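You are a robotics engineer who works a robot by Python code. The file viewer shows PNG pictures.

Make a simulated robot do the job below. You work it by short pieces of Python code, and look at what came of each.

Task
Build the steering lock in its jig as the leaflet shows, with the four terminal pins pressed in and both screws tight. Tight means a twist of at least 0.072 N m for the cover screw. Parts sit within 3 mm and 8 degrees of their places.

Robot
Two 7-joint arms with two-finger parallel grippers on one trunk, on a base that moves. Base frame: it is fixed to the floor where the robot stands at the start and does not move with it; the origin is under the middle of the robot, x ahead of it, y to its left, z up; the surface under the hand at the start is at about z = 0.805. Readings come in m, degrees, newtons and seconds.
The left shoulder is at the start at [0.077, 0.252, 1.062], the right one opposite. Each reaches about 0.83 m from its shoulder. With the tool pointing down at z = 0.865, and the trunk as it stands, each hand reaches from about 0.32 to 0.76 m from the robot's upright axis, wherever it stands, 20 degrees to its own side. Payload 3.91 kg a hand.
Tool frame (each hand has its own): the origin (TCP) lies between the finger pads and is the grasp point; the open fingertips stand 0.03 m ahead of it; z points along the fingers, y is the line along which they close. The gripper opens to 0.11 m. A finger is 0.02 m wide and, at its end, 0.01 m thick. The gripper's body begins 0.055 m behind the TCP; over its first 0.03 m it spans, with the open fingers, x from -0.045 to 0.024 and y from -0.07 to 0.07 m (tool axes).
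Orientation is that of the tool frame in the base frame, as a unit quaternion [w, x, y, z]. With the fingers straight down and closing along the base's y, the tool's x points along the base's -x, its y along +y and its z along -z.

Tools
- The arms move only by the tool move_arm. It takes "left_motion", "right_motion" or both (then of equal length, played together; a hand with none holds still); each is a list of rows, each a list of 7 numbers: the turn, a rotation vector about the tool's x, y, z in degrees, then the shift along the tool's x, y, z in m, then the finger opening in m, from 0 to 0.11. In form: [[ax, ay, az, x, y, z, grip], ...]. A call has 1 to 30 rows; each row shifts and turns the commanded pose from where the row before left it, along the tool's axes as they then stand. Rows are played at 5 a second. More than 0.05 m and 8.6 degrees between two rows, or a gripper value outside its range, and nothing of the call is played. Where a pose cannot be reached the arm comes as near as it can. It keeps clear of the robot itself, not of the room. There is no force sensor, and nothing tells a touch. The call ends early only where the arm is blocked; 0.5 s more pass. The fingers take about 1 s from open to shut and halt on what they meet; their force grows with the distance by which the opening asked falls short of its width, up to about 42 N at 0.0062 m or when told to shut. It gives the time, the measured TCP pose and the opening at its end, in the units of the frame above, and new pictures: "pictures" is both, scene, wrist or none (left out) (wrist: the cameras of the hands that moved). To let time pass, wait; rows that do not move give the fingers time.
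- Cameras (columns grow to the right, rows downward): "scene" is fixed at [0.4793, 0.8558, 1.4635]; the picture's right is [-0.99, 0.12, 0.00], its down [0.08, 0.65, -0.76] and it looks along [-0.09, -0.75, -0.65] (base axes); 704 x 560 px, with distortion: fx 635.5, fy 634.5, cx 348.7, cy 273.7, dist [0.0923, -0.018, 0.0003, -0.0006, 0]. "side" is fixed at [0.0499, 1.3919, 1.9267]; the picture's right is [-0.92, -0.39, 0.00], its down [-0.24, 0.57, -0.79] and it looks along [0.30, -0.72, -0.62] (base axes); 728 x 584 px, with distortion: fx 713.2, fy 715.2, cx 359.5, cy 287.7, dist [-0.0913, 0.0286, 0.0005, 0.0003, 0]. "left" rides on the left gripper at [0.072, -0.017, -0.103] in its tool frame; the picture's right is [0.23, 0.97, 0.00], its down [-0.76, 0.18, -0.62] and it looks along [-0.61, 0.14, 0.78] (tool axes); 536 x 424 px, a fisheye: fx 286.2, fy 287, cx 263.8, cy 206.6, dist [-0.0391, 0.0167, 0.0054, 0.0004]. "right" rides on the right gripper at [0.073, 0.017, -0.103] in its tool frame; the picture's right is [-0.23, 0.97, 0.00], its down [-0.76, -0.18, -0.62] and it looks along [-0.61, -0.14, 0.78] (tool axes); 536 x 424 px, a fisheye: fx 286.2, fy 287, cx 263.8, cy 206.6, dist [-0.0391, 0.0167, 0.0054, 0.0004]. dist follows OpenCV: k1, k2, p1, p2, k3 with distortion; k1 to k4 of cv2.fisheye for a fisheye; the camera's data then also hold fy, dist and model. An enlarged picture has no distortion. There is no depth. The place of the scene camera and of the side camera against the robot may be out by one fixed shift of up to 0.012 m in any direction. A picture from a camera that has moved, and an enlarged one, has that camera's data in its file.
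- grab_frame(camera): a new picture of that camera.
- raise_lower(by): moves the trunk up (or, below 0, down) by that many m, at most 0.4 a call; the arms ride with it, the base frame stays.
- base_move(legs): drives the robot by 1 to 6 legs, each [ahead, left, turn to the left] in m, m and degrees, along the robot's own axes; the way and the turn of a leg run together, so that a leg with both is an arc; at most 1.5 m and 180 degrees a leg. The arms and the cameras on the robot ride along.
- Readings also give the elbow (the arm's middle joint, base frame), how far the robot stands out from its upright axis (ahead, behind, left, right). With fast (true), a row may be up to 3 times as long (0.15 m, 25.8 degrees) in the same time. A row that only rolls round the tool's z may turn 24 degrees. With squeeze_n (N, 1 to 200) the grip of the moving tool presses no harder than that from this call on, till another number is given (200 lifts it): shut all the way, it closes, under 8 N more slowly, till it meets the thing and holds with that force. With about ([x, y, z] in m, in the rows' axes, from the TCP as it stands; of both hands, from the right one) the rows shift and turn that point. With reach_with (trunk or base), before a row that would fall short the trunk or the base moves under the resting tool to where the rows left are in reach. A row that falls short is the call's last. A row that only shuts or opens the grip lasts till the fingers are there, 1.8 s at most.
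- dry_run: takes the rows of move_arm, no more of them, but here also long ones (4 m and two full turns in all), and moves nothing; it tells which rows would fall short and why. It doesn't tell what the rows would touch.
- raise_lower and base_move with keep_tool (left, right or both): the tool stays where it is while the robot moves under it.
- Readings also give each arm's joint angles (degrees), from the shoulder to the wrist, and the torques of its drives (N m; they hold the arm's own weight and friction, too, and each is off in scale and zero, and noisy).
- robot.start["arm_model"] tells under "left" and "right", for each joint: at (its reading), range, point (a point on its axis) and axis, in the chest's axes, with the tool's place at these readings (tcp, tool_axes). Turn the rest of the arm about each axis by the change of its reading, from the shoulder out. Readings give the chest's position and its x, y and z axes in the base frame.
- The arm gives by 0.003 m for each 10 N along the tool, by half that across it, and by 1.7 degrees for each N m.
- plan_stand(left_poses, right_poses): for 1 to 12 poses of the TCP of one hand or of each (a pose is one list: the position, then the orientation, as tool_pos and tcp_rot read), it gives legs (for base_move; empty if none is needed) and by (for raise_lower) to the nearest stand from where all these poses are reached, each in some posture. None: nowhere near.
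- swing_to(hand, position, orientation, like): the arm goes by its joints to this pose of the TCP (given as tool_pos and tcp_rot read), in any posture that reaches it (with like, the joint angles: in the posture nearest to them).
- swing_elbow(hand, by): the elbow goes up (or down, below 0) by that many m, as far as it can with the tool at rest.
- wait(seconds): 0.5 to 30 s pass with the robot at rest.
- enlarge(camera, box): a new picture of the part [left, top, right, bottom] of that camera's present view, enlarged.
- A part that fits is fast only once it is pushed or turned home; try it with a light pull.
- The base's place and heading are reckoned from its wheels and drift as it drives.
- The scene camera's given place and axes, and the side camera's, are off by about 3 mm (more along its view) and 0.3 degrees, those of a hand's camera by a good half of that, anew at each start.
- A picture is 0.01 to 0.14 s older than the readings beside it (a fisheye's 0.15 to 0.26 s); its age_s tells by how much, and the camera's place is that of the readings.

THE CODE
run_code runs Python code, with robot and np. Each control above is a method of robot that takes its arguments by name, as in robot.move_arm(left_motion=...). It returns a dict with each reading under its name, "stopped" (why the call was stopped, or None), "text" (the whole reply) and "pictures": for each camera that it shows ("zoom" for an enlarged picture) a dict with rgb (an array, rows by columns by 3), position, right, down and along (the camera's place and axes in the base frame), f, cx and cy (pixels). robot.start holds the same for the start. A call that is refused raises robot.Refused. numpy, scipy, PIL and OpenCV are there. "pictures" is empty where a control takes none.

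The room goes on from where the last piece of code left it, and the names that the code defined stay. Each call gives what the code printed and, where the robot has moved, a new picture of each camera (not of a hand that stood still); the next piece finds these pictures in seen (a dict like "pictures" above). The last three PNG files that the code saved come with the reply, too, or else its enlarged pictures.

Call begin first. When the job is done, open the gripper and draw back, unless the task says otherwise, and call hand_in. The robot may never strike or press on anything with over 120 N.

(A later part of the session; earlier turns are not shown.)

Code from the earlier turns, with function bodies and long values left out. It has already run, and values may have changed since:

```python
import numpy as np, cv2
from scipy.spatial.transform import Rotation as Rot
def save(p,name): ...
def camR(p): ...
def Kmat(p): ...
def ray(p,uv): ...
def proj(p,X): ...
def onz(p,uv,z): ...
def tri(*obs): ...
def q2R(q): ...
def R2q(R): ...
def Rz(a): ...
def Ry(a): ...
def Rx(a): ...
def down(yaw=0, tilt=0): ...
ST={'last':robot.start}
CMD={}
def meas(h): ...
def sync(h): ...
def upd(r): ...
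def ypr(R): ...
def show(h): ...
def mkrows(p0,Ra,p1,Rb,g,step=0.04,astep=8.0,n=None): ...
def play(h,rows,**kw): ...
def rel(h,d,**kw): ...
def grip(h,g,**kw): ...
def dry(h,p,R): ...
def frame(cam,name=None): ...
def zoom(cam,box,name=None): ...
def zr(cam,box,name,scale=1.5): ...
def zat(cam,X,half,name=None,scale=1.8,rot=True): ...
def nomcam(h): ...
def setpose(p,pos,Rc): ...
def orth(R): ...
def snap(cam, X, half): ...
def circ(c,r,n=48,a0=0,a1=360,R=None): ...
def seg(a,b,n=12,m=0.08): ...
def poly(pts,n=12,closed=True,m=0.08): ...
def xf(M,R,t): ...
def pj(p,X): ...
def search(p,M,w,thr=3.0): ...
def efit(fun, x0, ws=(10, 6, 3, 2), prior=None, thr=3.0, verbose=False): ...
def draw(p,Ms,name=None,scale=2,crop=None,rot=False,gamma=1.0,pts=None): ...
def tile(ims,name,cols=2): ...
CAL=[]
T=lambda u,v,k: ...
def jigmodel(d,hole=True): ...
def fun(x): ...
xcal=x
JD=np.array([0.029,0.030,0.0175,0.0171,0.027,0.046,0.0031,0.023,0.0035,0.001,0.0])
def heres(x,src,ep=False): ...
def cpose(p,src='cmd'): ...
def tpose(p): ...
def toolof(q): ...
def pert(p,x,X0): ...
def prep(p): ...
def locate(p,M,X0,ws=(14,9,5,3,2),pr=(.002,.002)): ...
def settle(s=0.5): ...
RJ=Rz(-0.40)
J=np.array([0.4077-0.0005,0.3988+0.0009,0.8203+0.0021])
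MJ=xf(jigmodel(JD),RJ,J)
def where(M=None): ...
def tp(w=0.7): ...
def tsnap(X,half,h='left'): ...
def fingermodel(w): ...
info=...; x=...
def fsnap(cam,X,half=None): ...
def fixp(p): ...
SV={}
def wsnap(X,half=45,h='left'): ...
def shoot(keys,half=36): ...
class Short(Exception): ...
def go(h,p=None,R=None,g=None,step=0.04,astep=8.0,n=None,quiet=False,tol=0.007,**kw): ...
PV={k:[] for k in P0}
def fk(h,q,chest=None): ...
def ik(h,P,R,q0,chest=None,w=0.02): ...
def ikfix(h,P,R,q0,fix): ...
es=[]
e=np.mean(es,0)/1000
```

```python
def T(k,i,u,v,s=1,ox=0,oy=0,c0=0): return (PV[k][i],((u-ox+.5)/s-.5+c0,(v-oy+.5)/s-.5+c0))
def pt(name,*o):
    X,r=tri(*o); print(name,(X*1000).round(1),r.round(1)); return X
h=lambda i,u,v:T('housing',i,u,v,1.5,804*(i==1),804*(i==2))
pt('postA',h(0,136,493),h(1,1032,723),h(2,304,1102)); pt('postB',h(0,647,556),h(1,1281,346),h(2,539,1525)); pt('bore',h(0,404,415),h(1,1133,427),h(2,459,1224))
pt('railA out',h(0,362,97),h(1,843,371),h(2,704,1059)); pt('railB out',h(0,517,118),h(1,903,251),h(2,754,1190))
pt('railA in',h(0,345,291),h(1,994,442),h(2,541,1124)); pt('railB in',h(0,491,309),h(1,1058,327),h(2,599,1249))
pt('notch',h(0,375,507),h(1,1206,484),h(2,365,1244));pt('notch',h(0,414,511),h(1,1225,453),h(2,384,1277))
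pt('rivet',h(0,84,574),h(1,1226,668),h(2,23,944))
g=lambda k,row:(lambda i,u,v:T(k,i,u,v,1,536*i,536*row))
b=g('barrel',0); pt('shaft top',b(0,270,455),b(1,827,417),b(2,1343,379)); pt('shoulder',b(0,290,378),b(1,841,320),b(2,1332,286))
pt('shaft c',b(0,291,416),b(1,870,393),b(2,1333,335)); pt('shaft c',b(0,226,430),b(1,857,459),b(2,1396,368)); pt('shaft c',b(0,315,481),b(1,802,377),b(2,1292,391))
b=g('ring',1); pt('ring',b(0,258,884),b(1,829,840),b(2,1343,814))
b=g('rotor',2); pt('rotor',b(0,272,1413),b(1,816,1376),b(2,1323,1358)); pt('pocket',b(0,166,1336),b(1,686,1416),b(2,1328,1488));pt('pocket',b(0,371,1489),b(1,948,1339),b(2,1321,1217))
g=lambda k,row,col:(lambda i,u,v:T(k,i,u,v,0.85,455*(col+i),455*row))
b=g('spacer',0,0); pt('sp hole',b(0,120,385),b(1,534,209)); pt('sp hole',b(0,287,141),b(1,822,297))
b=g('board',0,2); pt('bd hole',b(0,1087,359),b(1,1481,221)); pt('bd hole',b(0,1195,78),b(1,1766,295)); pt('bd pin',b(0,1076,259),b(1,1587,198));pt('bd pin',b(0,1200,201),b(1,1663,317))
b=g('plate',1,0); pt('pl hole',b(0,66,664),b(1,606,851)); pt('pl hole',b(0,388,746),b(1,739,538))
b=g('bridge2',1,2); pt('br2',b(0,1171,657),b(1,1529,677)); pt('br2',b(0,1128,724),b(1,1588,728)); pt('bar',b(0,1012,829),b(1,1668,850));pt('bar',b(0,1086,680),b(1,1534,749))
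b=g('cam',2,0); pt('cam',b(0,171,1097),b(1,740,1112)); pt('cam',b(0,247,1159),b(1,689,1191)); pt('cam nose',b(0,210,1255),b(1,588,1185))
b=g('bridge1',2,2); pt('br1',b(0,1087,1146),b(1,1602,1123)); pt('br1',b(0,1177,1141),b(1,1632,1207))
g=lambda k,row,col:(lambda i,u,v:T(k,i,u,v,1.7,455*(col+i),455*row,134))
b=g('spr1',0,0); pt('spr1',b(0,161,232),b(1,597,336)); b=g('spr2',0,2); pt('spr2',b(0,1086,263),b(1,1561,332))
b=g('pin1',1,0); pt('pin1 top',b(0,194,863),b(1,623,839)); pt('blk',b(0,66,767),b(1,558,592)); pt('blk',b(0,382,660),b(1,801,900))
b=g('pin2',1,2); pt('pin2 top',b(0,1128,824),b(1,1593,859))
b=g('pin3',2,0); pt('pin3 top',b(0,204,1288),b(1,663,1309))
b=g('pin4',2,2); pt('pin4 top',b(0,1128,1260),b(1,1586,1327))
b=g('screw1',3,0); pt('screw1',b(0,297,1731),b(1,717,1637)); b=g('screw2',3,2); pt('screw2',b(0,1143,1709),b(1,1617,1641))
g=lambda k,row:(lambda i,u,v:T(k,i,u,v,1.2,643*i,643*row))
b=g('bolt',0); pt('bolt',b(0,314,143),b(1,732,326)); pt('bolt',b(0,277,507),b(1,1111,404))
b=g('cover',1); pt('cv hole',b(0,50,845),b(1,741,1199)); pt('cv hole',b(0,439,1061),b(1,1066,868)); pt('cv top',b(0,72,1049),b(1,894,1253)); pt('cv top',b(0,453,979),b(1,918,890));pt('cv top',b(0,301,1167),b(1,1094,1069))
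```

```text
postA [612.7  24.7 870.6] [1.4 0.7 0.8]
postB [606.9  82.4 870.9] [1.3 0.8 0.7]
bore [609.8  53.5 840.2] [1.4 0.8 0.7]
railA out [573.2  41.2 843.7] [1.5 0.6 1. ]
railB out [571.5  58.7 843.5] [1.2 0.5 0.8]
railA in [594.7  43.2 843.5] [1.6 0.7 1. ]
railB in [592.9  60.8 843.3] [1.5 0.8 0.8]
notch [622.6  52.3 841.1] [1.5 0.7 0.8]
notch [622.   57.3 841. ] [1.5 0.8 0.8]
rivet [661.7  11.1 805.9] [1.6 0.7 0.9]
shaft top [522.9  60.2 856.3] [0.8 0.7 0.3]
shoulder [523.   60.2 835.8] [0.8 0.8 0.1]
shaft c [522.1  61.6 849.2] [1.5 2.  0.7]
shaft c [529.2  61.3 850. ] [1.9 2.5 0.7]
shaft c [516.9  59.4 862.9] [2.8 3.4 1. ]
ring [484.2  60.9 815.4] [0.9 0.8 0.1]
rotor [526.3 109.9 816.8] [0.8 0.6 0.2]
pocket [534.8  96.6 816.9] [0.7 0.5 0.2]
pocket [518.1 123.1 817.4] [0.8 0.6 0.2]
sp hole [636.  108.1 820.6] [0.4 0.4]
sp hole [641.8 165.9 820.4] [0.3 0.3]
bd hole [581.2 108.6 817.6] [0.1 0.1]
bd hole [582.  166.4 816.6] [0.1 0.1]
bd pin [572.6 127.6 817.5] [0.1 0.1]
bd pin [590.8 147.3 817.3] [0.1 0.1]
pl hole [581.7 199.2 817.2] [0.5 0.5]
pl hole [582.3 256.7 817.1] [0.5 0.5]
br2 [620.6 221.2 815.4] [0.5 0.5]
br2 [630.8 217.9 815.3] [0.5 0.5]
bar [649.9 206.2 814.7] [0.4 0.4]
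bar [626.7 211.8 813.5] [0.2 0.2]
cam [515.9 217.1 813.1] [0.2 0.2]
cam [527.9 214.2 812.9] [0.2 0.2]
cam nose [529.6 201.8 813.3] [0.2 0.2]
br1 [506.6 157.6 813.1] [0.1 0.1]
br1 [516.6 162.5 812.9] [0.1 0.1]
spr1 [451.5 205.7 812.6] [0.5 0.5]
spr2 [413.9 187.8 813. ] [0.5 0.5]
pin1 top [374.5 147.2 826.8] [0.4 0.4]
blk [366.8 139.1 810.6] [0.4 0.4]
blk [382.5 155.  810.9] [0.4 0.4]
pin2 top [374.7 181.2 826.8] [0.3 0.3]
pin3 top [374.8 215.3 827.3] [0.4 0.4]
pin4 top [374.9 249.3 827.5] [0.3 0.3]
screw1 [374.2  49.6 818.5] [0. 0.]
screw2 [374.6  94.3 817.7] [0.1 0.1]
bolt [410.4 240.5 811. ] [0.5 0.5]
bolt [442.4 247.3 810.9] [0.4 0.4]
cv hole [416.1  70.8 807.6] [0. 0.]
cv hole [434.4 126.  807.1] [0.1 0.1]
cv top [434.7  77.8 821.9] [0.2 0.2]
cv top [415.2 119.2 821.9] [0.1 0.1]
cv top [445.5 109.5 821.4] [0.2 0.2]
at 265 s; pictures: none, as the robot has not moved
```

```python
lib6=r'''
mm=0.001
def rect(cx,cy,a,b,z,n=6,m=0.15): return poly([(cx-a,cy-b,z),(cx+a,cy-b,z),(cx+a,cy+b,z),(cx-a,cy+b,z)],n,True,m)
def lozenge(R,r,L,z,n=8):
    # hull of a circle R at the centre and circles r at y=+-L
    al=np.degrees(np.arcsin((R-r)/L)); M=[circ([0,0,z],R,n,-al,al),circ([0,0,z],R,n,180-al,180+al),circ([0,L,z],r,n,al,180-al),circ([0,-L,z],r,n,180+al,360-al)]
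    c,s=np.cos(np.radians(al)),np.sin(np.radians(al))
    for sx in(-1,1):
        for sy in(-1,1): M.append(seg((sx*R*c,sy*R*s,z),(sx*r*c,sy*(L+r*s),z),n))
    return np.vstack(M)
def MM(*Ms):
    M=np.vstack(Ms).copy(); M[:,:3]*=mm; return M
def place(M,ps): return xf(M,Rz(ps[3]),np.array(ps[:3]))
def fitpart(pics,model,ps0,d0,dprior=1.0,ws=(14,9,5,3,2),name='a.png',scale=1.0,gamma=1.0,zfix=False,cols=2,thr=3.0):
    d0=np.array(d0,float); nd=len(d0); X0=np.array(ps0[:3])
    for p in pics: prep(p)
    def fun(x):
        M=place(model(x[4:4+nd]),x[:4])
        return [(pert(p,np.r_[x[4+nd+4*i:7+nd+4*i],0,0,x[7+nd+4*i]],X0),M) for i,p in enumerate(pics)]
    pp=sum([([.001]*3+[.004] if p['cam'] in('left','right') else [.004]*3+[.005]) for p in pics],[])
    x=np.r_[ps0,d0,np.zeros(4*len(pics))]
    pz=[.01,.01,1e-6 if zfix else .01,10]
    x,info=efit(fun,x,ws=ws[:3],prior=pz+[1e-3]*nd+pp,thr=thr)
    x1=x.copy(); x1[4+nd:]=0
    xs=x-x1
    x,info=efit(lambda y:fun(y+xs*0),x,ws=ws[2:],prior=pz+list(np.broadcast_to(dprior,nd))+pp,thr=thr)
    print(info,'pose',(x[:3]*1000).round(2),x[3].round(2),'dims',x[4:4+nd].round(2)); print(' cam shifts',(x[4+nd:].reshape(-1,4)*[1000,1000,1000,57.3]).round(2).tolist())
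    if name: tile([draw(p,[M],scale=scale,gamma=gamma) for p,M in fun(x)],name,cols)
    return x[:4],x[4:4+nd],[p for p,M in fun(x)]
'''
open('lib6.py','w').write(lib6); exec(lib6)
def m_housing(d):
    L,ro,ri,hp,rb,nx,nw,x0,x1,w0,w1,hr,R,r=d   # origin: bore centre on the flange's top
    M=[circ([0,s*L,hp],rr,20) for s in(-1,1) for rr in(ro,ri)]
    M+=[circ([0,0,0],rb,16,20,160),circ([0,0,0],rb,16,200,340),seg((nx,-nw,0),(nx,nw,0),3,.2),seg((-nx,-nw,0),(-nx,nw,0),3,.2)]
    M+=[seg((s*(rb+.2),t*nw,0),(s*nx,t*nw,0),2,.3) for s in(-1,1) for t in(-1,1)]
    M+=[rect(-(x0+x1)/2,s*(w0+w1)/2,(x1-x0)/2,(w1-w0)/2,hr,5,.25) for s in(-1,1)]
    lz=lozenge(R,r,L,0); M.append(lz[(abs(lz[:,1])<24)&((lz[:,0]>0)|(abs(lz[:,1])>12))])
    return MM(*M)
pH,dH,q=fitpart(PV['housing']+[SV['A']['scene']],m_housing,[0.6098,0.0535,0.840,5.7],[29,4.5,2.4,30.5,10,12.7,2.5,16,37.5,5.5,8.8,3,20,8],scale=1.4)
def m_jb(d): return MM(circ([0,0,-d[0]],17.5,30,20,340))
x,info=efit(lambda x:[(pert(p,xcal[11+6*i:17+6*i],np.array([0.4075,0.3995,0.823])),xf(m_jb(x),np.eye(3),np.array([0.4075,0.3995,0.823]))) for i,p in enumerate(CAL[:4])],[18.],ws=(10,5,3,2)); print('jig depth',x,info)
```

```text
<string>:6: RuntimeWarning: invalid value encountered in arcsin
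Traceback (most recent call last):
  File "code37", line 41, in <module>
    pH,dH,q=fitpart(PV['housing']+[SV['A']['scene']],m_housing,[0.6098,0.0535,0.840,5.7],[29,4.5,2.4,30.5,10,12.7,2.5,16,37.5,5.5,8.8,3,20,8],scale=1.4)
            ~~~~~~~^^^^^^^^^^^^^^^^^^^^^^^^^^^^^^^^^^^^^^^^^^^^^^^^^^^^^^^^^^^^^^^^^^^^^^^^^^^^^^^^^^^^^^^^^^^^^^^^^^^^^^^^^^^^^^^^^^^^^^^^^^^^^^^^^^^^^
ValueError: operands could not be broadcast together with shapes (166,2) (192,2)
at 265 s; pictures: none, as the robot has not moved
```

```python
_lz=lozenge(20,8,29,0); LZM=(abs(_lz[:,1])<24)&((_lz[:,0]>0)|(abs(_lz[:,1])>12))
def m_housing(d):
    L,ro,ri,hp,rb,nx,nw,x0,x1,w0,w1,hr,R,r=d   # origin: bore centre on the flange's top
    M=[circ([0,s*L,hp],rr,20) for s in(-1,1) for rr in(ro,ri)]
    M+=[circ([0,0,0],rb,16,20,160),circ([0,0,0],rb,16,200,340),seg((nx,-nw,0),(nx,nw,0),3,.2),seg((-nx,-nw,0),(-nx,nw,0),3,.2)]
    M+=[seg((s*(rb+.2),t*nw,0),(s*nx,t*nw,0),2,.3) for s in(-1,1) for t in(-1,1)]
    M+=[rect(-(x0+x1)/2,s*(w0+w1)/2,(x1-x0)/2,(w1-w0)/2,hr,5,.25) for s in(-1,1)]
    M.append(lozenge(R,r,L,0)[LZM])
    return MM(*M)
def efit(fun,x0,ws=(10,6,3,2),prior=None,thr=3.0,verbose=False,xp=None):
    x=np.array(x0,float); xp=x.copy() if xp is None else np.array(xp,float)
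    sc=np.ones(len(x))*1e-3 if prior is None else np.array(prior,float)
    for w in ws:
        ob=[search(p,M,w,thr) for p,M in fun(x)]
        def res(y,pr=True):
            x=xp+y*sc
            r=[(((pj(p,M[:,:3])-q)*nr).sum(1))[ok] for (p,M),(q,nr,ok) in zip(fun(x),ob)]
            if prior is not None and pr: r.append(y*0.3)
            return np.concatenate(r)
        y=(x-xp)/sc
        for it in range(6):   # reweighted Gauss-Newton; the prior stays quadratic
            r=res(y); Jm=np.array([(res(y+np.eye(len(y))[k]*1e-4)-r)/1e-4 for k in range(len(y))]).T
            wt=1/(1+(r/(max(0.5,w/5)*(1 if it>1 else 3-it)))**2)
            if prior is not None: wt[-len(y):]=1
            dy=np.linalg.solve((Jm.T*wt)@Jm+1e-9*np.eye(len(y)),-(Jm.T*wt)@r); y=y+dy
        x=xp+y*sc
    r=res(y,False); tot=sum(len(o[2]) for o in ob)
    return x,'inl %d/%d med %.2f px'%((abs(r)<1).sum(),tot,np.median(abs(r)) if len(r) else 9)
def fitpart(pics,model,ps0,d0,dprior=1.0,ws=(14,9,5,3,2),name='a.png',scale=1.0,gamma=1.0,zfix=False,cols=2,thr=3.0):
    d0=np.array(d0,float); nd=len(d0); X0=np.array(ps0[:3])
    for p in pics: prep(p)
    def fun(x):
        M=place(model(x[4:4+nd]),x[:4])
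        return [(pert(p,np.r_[x[4+nd+4*i:7+nd+4*i],0,0,x[7+nd+4*i]],X0),M) for i,p in enumerate(pics)]
    pp=sum([([.001]*3+[.004] if p['cam'] in('left','right') else [.004]*3+[.005]) for p in pics],[])
    x0=np.r_[ps0,d0,np.zeros(4*len(pics))]
    pz=[.01,.01,1e-6 if zfix else .01,10]
    x,info=efit(fun,x0,ws=ws[:3],prior=pz+[1e-3]*nd+pp,thr=thr)
    x,info=efit(fun,x,ws=ws[2:],prior=pz+list(np.broadcast_to(dprior,nd))+pp,thr=thr,xp=x0)
    print(info,'pose',(x[:3]*1000).round(2),x[3].round(2),'dims',x[4:4+nd].round(2)); print(' cam shifts',(x[4+nd:].reshape(-1,4)*[1000,1000,1000,57.3]).round(2).tolist())
    if name: tile([draw(p,[M],scale=scale,gamma=gamma) for p,M in fun(x)],name,cols)
    return x[:4],x[4:4+nd],[p for p,M in fun(x)]
pH,dH,qH=fitpart(PV['housing']+[SV['A']['scene']],m_housing,[0.6098,0.0535,0.840,5.7],[29,4.5,2.4,30.5,10,12.7,2.5,16,37.5,5.5,8.8,3,20,8],scale=1.4,ws=(20,12,7,4,3,2))
def m_jb(d): return MM(circ([0,0,-d[0]],17.5,30,20,340))
Jc=np.array([0.4075,0.3995,0.823])
x,info=efit(lambda x:[(pert(p,xcal[11+6*i:17+6*i],Jc),xf(m_jb(x),np.eye(3),Jc)) for i,p in enumerate(CAL[:4])],[18.],ws=(10,5,3,2),prior=[5]); print('jig depth',x,info)
```

```text
inl 744/768 med 0.16 px pose [609.69  53.4  841.25] 5.58 dims [28.91  4.88  2.61 29.89 10.39 12.56  2.5  16.26 37.7   5.58  8.81  2.83 21.83  8.42]
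 cam shifts [[-1.19, -0.9, -0.07, -0.08], [0.69, 0.06, 0.43, -0.1], [0.43, 0.86, -0.38, 0.07], [1.18, -0.22, 0.09, 0.16]]
jig depth [17.8686] inl 49/120 med 0.19 px
at 265 s; pictures: a.png
```

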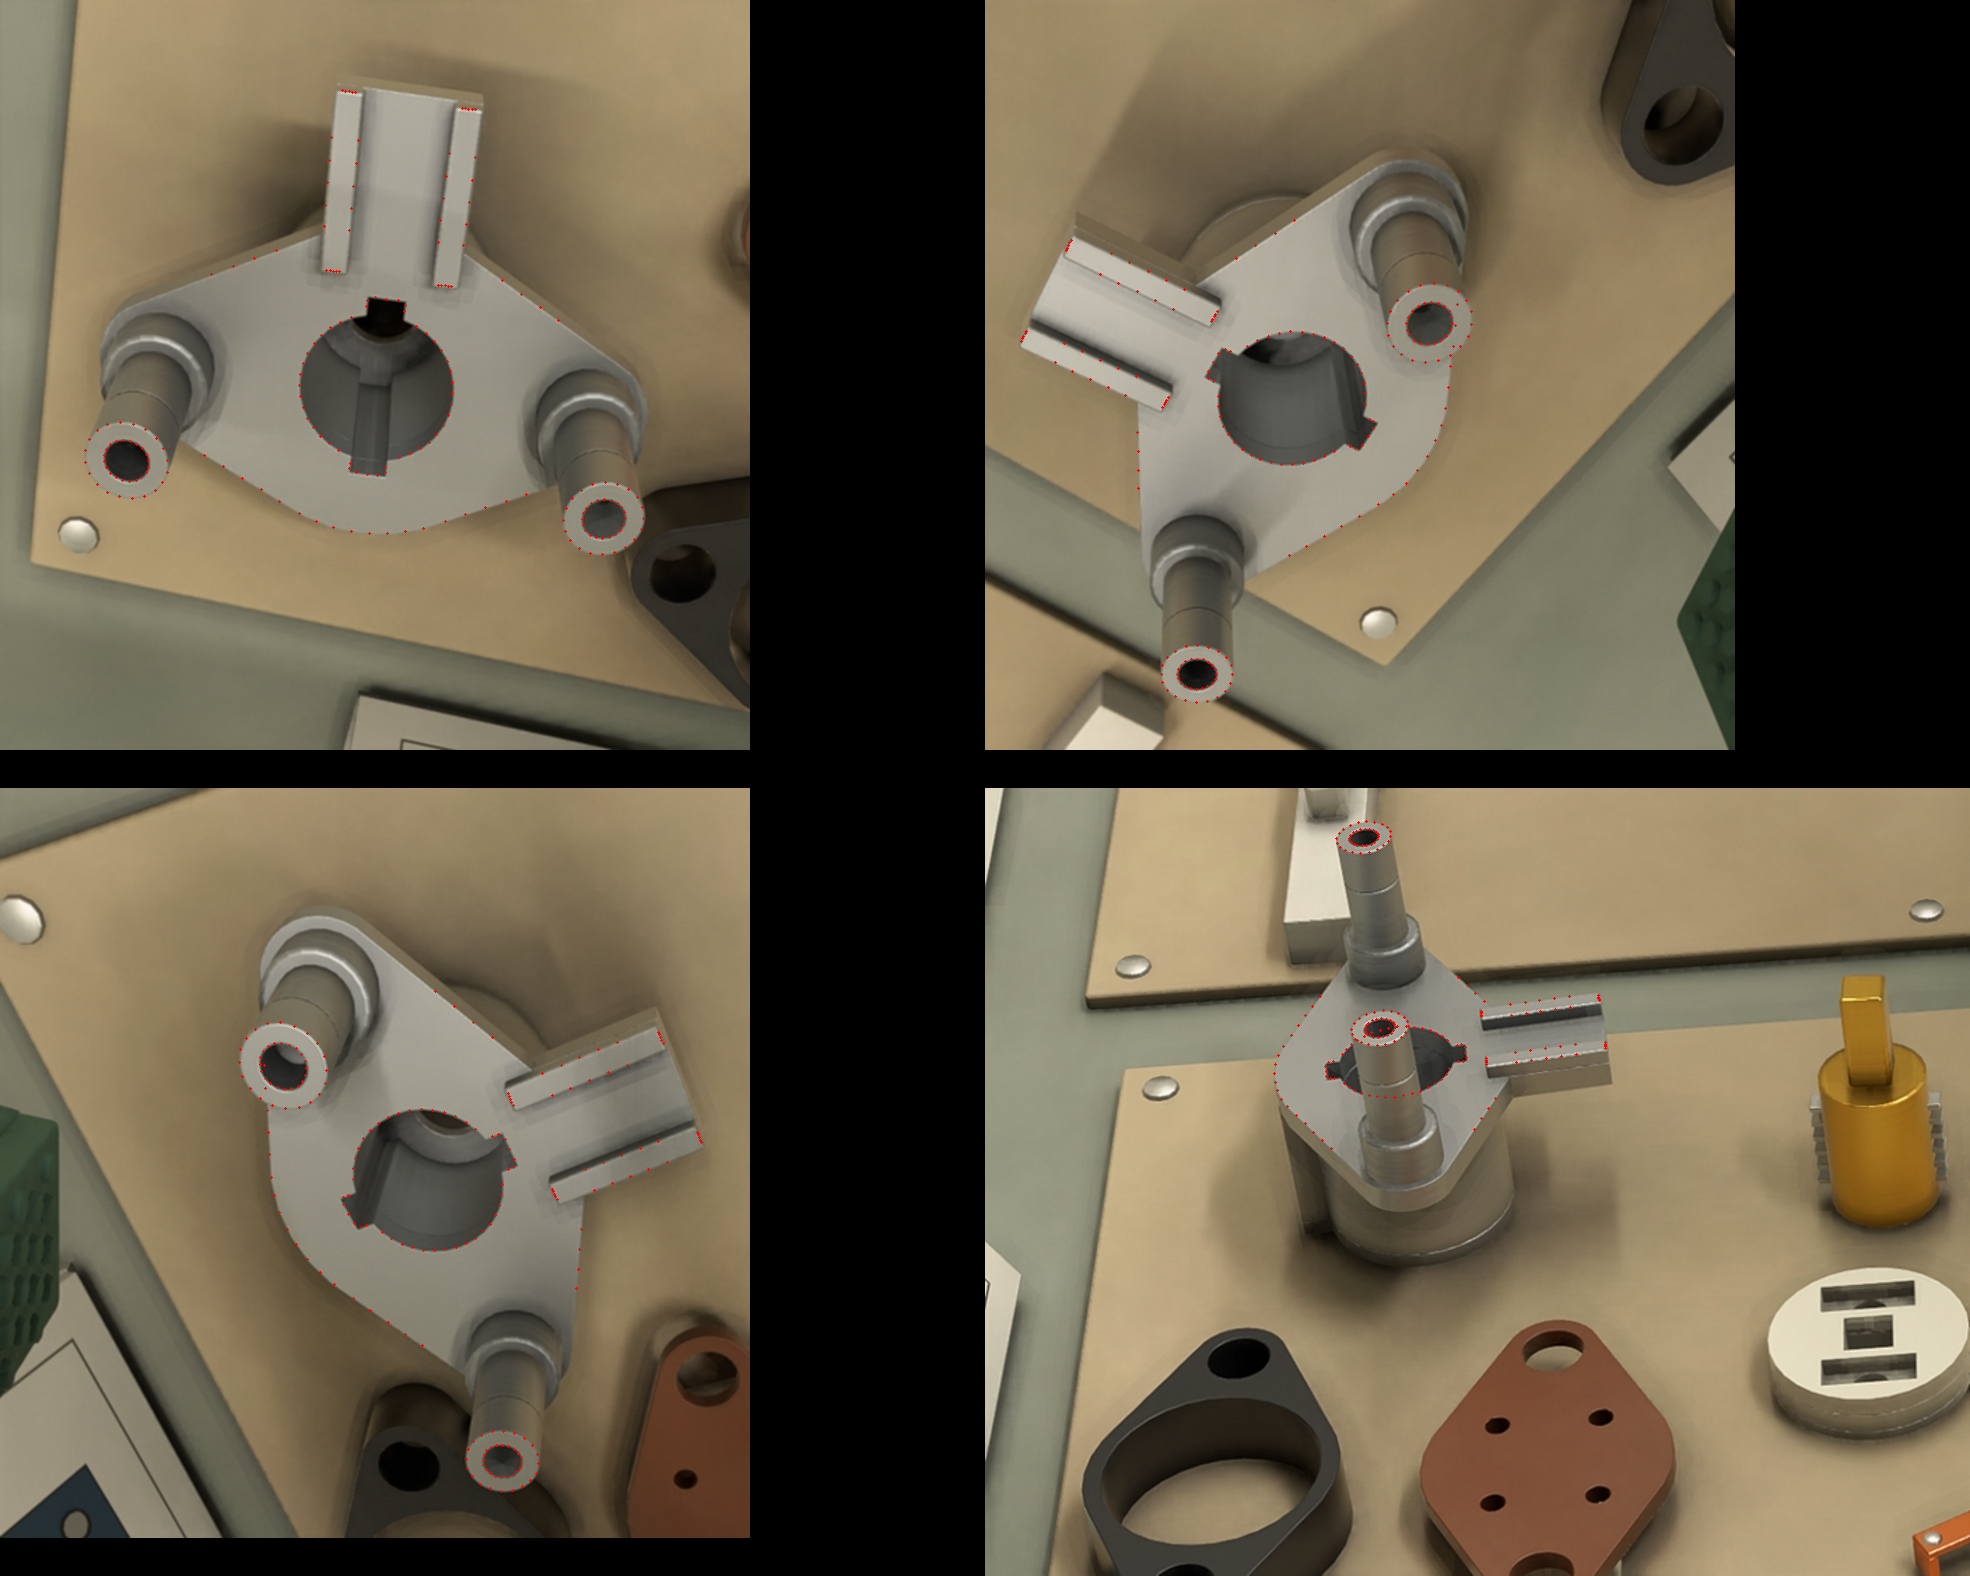

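```python
lib7=r'''
def hits_box(o,P,R,t,lo,hi):
    a=(o-t)@R; d=(P-t)@R-a; d=np.where(abs(d)<1e-12,1e-12,d)
    t0=(np.array(lo)-a)/d; t1=(np.array(hi)-a)/d
    tn=np.minimum(t0,t1).max(1); tf=np.maximum(t0,t1).min(1)
    return (tn<tf)&(tn<0.999)&(tf>0)
def hits_cyl(o,P,R,t,c,r,z0,z1):
    a=(o-t)@R; d=(P-t)@R-a; a2=a[:2]-c; A=(d[:,:2]**2).sum(1); B=d[:,:2]@a2; C=a2@a2-r*r; D=B*B-A*C; s=np.sqrt(np.maximum(D,0))
    u0=(z0-a[2])/d[:,2]; u1=(z1-a[2])/d[:,2]
    tn=np.maximum((-B-s)/A,np.minimum(u0,u1)); tf=np.minimum((-B+s)/A,np.maximum(u0,u1))
    return (D>0)&(tn<tf)&(tn<0.999)&(tf>0)
def finger_hid(o,P,t,R,w,m=0.0007):
    h=np.zeros(len(P),bool)
    for s in(-1,1):
        for th,z0,z1,xw in((0.012,0.008,0.03,0.0105),(0.018,-0.06,0.011,0.0115)):
            y=sorted([s*(w/2-m),s*(w/2+th+m)])
            h|=hits_box(o,P,R,t,[-xw-m,y[0],z0],[xw+m,y[1],z1+m])
    h|=hits_box(o,P,R,t,[-0.046,-0.072,-0.12],[0.026,0.072,-0.054])
    return h
def solids_hid(o,P,solids,R,t):
    h=np.zeros(len(P),bool)
    for s in solids:
        if s[0]=='c': h|=hits_cyl(o,P,R,t,np.array(s[1:3])*mm,s[3]*mm,s[4]*mm,s[5]*mm)
        else: h|=hits_box(o,P,R,t,np.array(s[1])*mm,np.array(s[2])*mm)
    return h
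def gw(): return ST['last']['left_grip_width']
def wsnap(X,half=45,h='left'):
    p=prep(cpose(snap(h,X,half))); p['w']=gw(); return p
def fitpose(p,M,t,R,ws=(16,10,6,3,2),pr=(.003,.003,.003,1e-5,1e-5,.05),own=None,occ=(),fingers=True,thr=3.0):
    # pose of the model M (t,R: guess) in the picture's frame
    t=np.array(t,float); W=xf(M,R,t); o=p['position']; hid=np.zeros(len(W),bool)
    if fingers:
        c,Rc=p['cmd']['left'] if p['cam']!='left' else toolof(p); hid|=finger_hid(o,W[:,:3],c,Rc,p.get('w',gw()))
    if own: hid|=solids_hid(o,W[:,:3],own,R,t)
    for so,to,Ro in occ: hid|=solids_hid(o,W[:,:3],so,Ro,to)
    Mv=M[~hid]
    f=lambda x:(t+x[:3],Rot.from_rotvec(x[3:]).as_matrix()@R)
    x,info=efit(lambda x:[(p,xf(Mv,f(x)[1],f(x)[0]))],np.zeros(6),ws=ws,prior=pr,thr=thr)
    t2,R2=f(x); return t2,R2,xf(Mv,R2,t2),info
def ang(R): return Rot.from_matrix(R).as_euler('ZYX',degrees=True).round(2)
def intool(p,t,R):
    c,Rc=p['cmd']['left']; return Rc.T@(t-c),Rc.T@R
def inworld(tr,pose=None):
    c,Rc=pose or CMD['left']; return c+Rc@tr[0],Rc@tr[1]
def toolfor(tr,t,R):
    Rc=R@tr[1].T; return np.array(t)-Rc@tr[0],Rc
def L(p=None,R=None,**kw): return go('left',p,R,**kw)
def Lz(dz,**kw): return rel('left',[0,0,dz],**kw)
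'''
open('lib7.py','w').write(lib7); exec(lib7)
dH=np.array([29,4.9,2.62,30,10.42,12.6,2.5,16.3,37.8,5.6,8.85,2.85,21.9,8.45]); MH=m_housing(dH)
SH=[('c',0,29,5.3,0,29.5),('c',0,-29,5.3,0,29.5),('c',0,29,7.3,0,8),('c',0,-29,7.3,0,8)]
L([0.42,0.08,0.95],down(-40)); L([0.6097,0.0534,0.93],down(5.5),g=0.085); settle(1)
p=wsnap(pH[:3],75); t,R,Wm,info=fitpose(p,MH,pH[:3],Rz(pH[3]),own=SH); print(t*1000,ang(R),info); draw(p,[Wm],'a.png',1.6);
```

```text
left t 266.0 pos [0.4213 0.0798 0.9493] yaw/tilt/roll [-39.88   0.11   0.04] grip 0.1097 meas-cmd mm [ 1.3 -0.2 -0.7] rot [-0.04 -0.11  0.12]
left t 267.6 pos [0.6096 0.0549 0.9288] yaw/tilt/roll [ 5.5  -0.11  0.01] grip 0.0854 meas-cmd mm [-0.1  1.5 -1.2] rot [-0.01  0.11  0.  ]
[609.7724  52.583  841.2897] [ 5.83 -0.    0.  ] inl 187/192 med 0.17 px
at 269 s; pictures: scene, left, side, a.png
```

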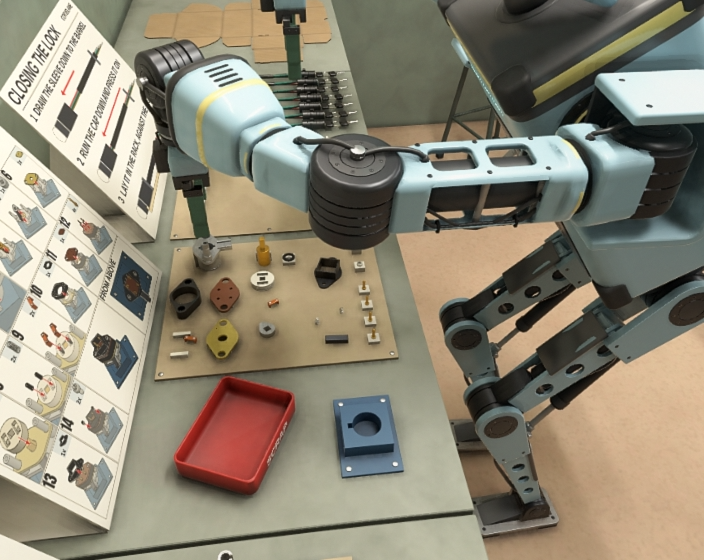

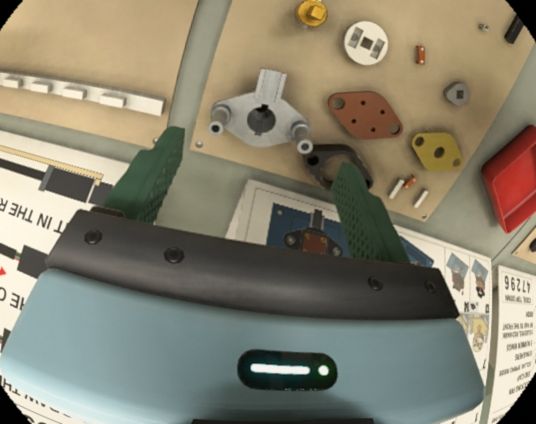

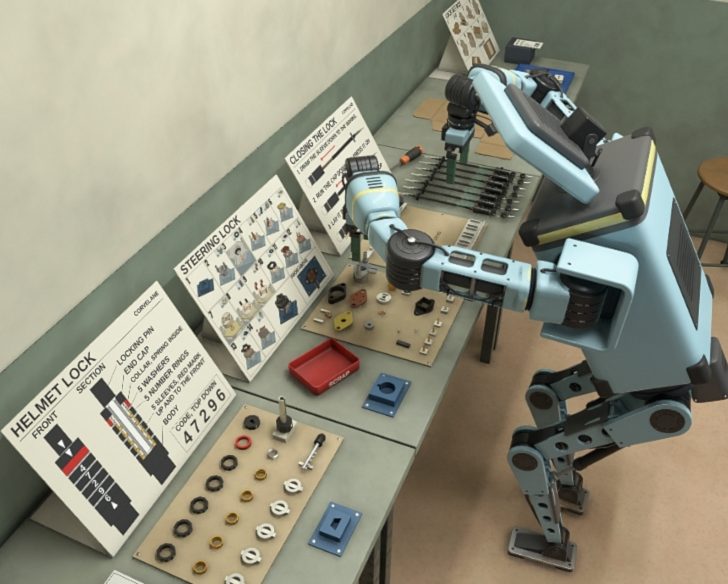

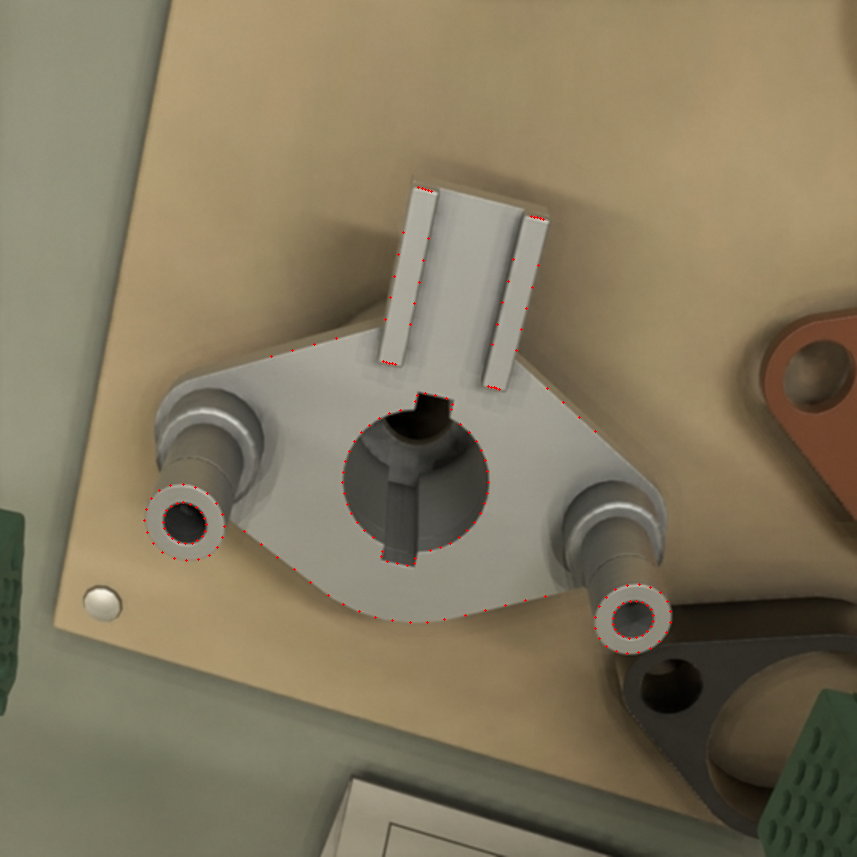

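```python
L([t[0],t[1],t[2]+0.042],down(5.7),step=0.015); settle(0.7)
p=wsnap(t,85); t,R,Wm,info=fitpose(p,MH,t,R,own=SH); tr=intool(p,t,R); print(t*1000,ang(R),info,'in tool',tr[0]*1000)
im1=draw(p,[Wm],scale=1.4)
if np.abs(tr[0][:2]).max()<0.0015:
    grip('left',0.072); grip('left',0.0,squeeze_n=25); settle(0.7)
    p=wsnap(t,85); t,R,Wm,info=fitpose(p,MH,t,R,own=SH,pr=(.003,.003,.003,.02,.02,.05)); tr=intool(p,t,R); print(t*1000,ang(R),info,'in tool',tr[0]*1000,gw())
    tile([im1,draw(p,[Wm],scale=1.4)],'a.png')
```

```text
left t 269.7 pos [0.6093 0.0524 0.8821] yaw/tilt/roll [ 5.73 -0.01 -0.11] grip 0.0854 meas-cmd mm [-0.5 -0.2 -1.2] rot [-0.11 -0.01  0.03]
[609.7029  52.1787 840.06  ] [ 5.49 -0.    0.  ] inl 192/192 med 0.19 px in tool [ 0.1093 -0.3954 43.2298]
left t 271.0 pos [0.6094 0.0526 0.8822] yaw/tilt/roll [ 5.73 -0.01 -0.23] grip 0.072 meas-cmd mm [-0.4  0.  -1.1] rot [-0.23 -0.01  0.03]
left t 271.6 pos [0.6094 0.0525 0.8823] yaw/tilt/roll [ 5.73 -0.01 -0.23] grip 0.0675 meas-cmd mm [-0.4 -0.1 -1. ] rot [-0.23 -0.01  0.03]
[609.6479  52.5235 839.9543] [ 5.61 -0.14  0.07] inl 186/186 med 0.14 px in tool [ 0.1297 -0.0468 43.3354] 0.0675
at 272 s; pictures: scene, left, side, a.png
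```

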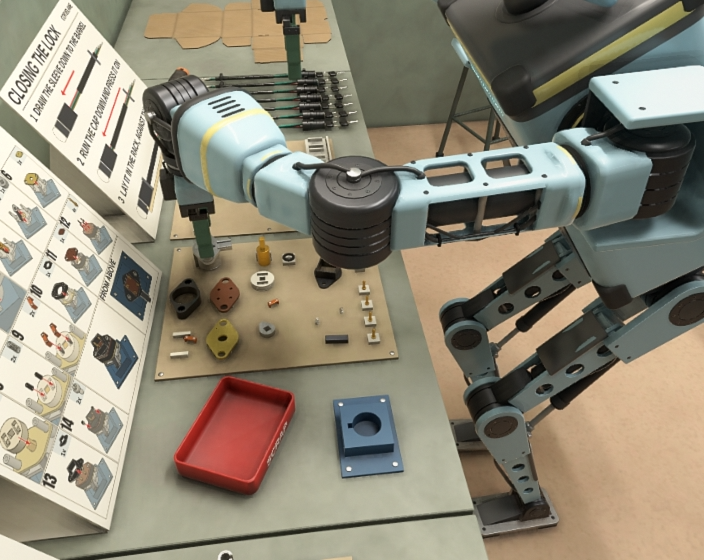

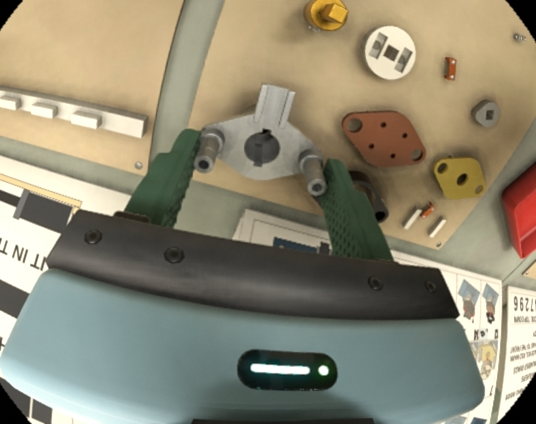

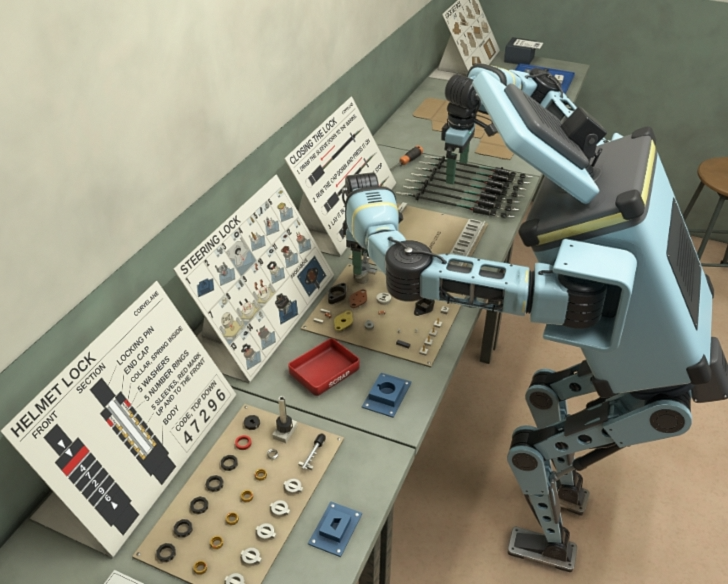

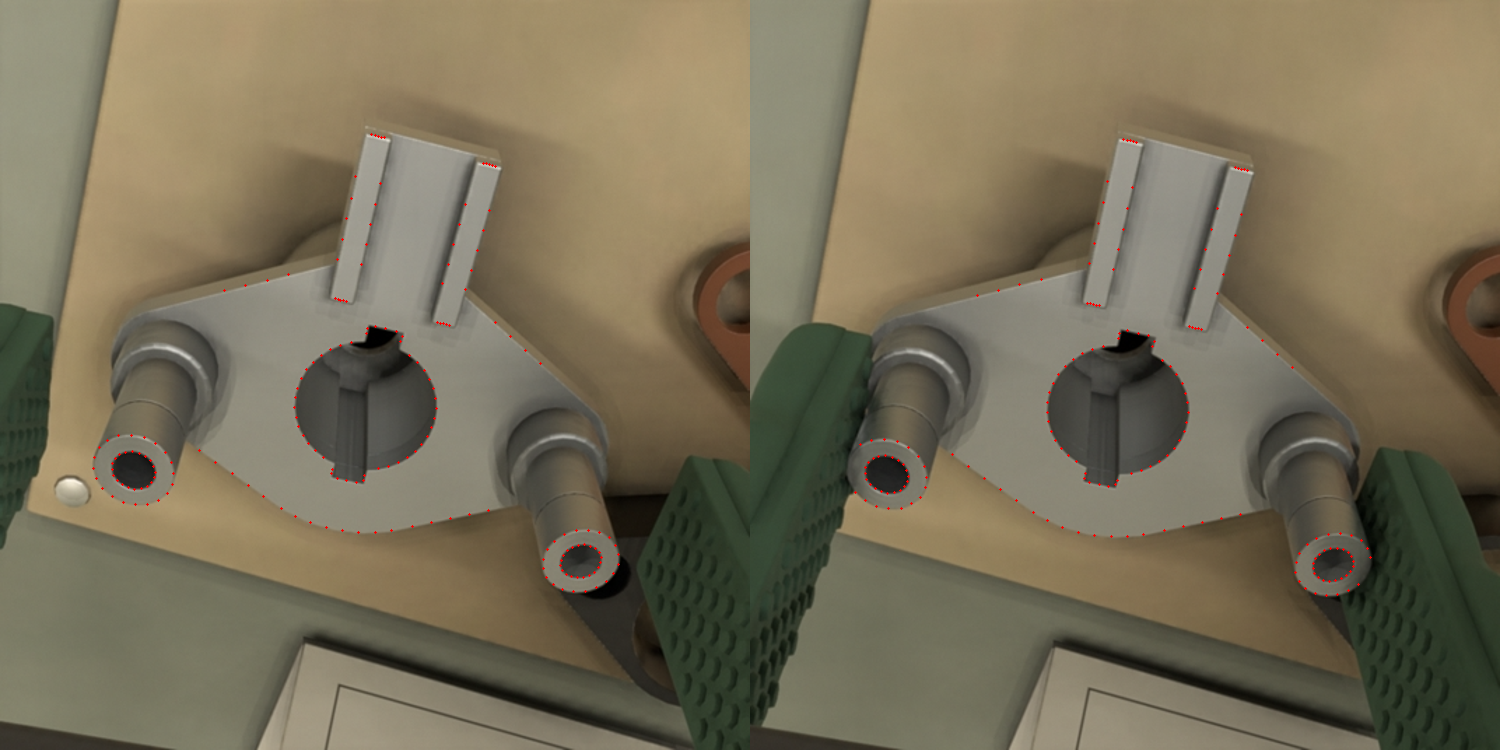

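```python
Lz(0.01,step=0.005); Lz(0.07,step=0.03)
L([J[0],J[1],0.963],down(0))
SHs=SH+[('c',0,0,17.5,-36,-1),('c',0,0,23,-5,-0.5),('b',(-39,-10,-5),(0,10,-0.5)),('b',(-15,-22,-5),(15,22,-0.5)),('c',0,29,9.5,-5,-0.5),('c',0,-29,9.5,-5,-0.5)]
MJ0=jigmodel(JD)
HELD={}
def look(half=85,Mt=None,tt=None,Rt=None,tocc=(),ws=(14,9,5,3,2),refit=True,hpr=(.002,.002,.002,.02,.02,.03),X=None,tpr=(.003,.003,.003,.004,.004,.01),wait=0.7):
    # true pose of the held part and of the tool in the jig's world
    if wait: settle(wait)
    Mt,tt,Rt=(MJ0,J,RJ) if Mt is None else (Mt,tt,Rt)
    occ=list(tocc); Ws=[]
    if HELD:
        t,R=inworld(HELD['tr'])
    p=wsnap(X if X is not None else (t if HELD else tt),half); i1=''
    if HELD:
        if refit:
            t,R,W1,i1=fitpose(p,HELD['M'],t,R,own=HELD.get('own'),pr=HELD.get('pr',hpr),ws=ws); HELD['tr']=intool(p,t,R)
        else: W1=xf(HELD['M'],R,t)
        occ.append((HELD['solid'],t,R)); Ws.append(W1)
    tj,Rj,W2,i2=fitpose(p,Mt,tt,Rt,occ=occ,pr=tpr,ws=ws); Ws.append(W2)
    Rw=Rt@Rj.T; tw=tt-Rw@tj      # command frame -> true
    c,Rc=p['cmd']['left']; tool=(Rw@c+tw,Rw@Rc)
    out=dict(p=p,W=Ws,tool=tool,info=(i1,i2),pt=setpose(p,Rw@p['position']+tw,Rw@camR(p)))
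    if HELD: out['part']=inworld(HELD['tr'],tool)
    return out
def rep(o,ref=(0,0,0)):
    t,R=o['part']; b=t+R@(np.array(ref)*mm)
    print('part ref - J mm',((b-J)*1000).round(2),'ypr vs jig',ang(R@RJ.T),'| in tool',(HELD['tr'][0]*1000).round(2),'| tool err',((o['tool'][0]-CMD['left'][0])*1000).round(2),o['info'])
HELD.update(M=MH,own=SH,solid=SHs,tr=tr)
L([J[0],J[1],J[2]+0.010+0.036+0.0433],down(-0.3),step=0.02)
o=look(X=J+[0,0,0.025]); rep(o,(0,0,-36)); draw(o['p'],o['W'],'a.png',1.8);
fp=fsnap('scene',J+[0,0,0.02]); draw(fp,[xf(MH,o['part'][1],o['part'][0]),MJ,xf(MM(circ([0,0,-36],17,40)),o['part'][1],o['part'][0])],'b.png',1.6);
```

```text
left t 273.2 pos [0.6102 0.0543 0.8925] yaw/tilt/roll [ 5.73 -0.01 -0.23] grip 0.0675 meas-cmd mm [ 0.4  1.7 -0.8] rot [-0.23 -0.01  0.03]
left t 274.1 pos [0.611  0.0529 0.9637] yaw/tilt/roll [ 5.73 -0.12 -0.11] grip 0.0675 meas-cmd mm [1.2 0.3 0.4] rot [-0.12  0.11  0.03]
left t 276.7 pos [0.4077 0.3988 0.9638] yaw/tilt/roll [ 0.   -0.   -0.11] grip 0.0675 meas-cmd mm [ 0.5 -0.9  0.8] rot [-0.11  0.    0.  ]
left t 277.7 pos [0.4073 0.4015 0.9103] yaw/tilt/roll [-0.46 -0.11 -0.  ] grip 0.0675 meas-cmd mm [ 0.1  1.8 -1.4] rot [ 0.    0.11 -0.16]
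part ref - J mm [ 1.32  0.9  10.85] ypr vs jig [-0.2  -0.23  0.02] | in tool [ 0.08 -0.13 43.49] | tool err [1.18 1.01 1.05] ('inl 183/184 med 0.12 px', 'inl 56/56 med 0.12 px')
at 278 s; pictures: scene, left, side, a.png, b.png
```

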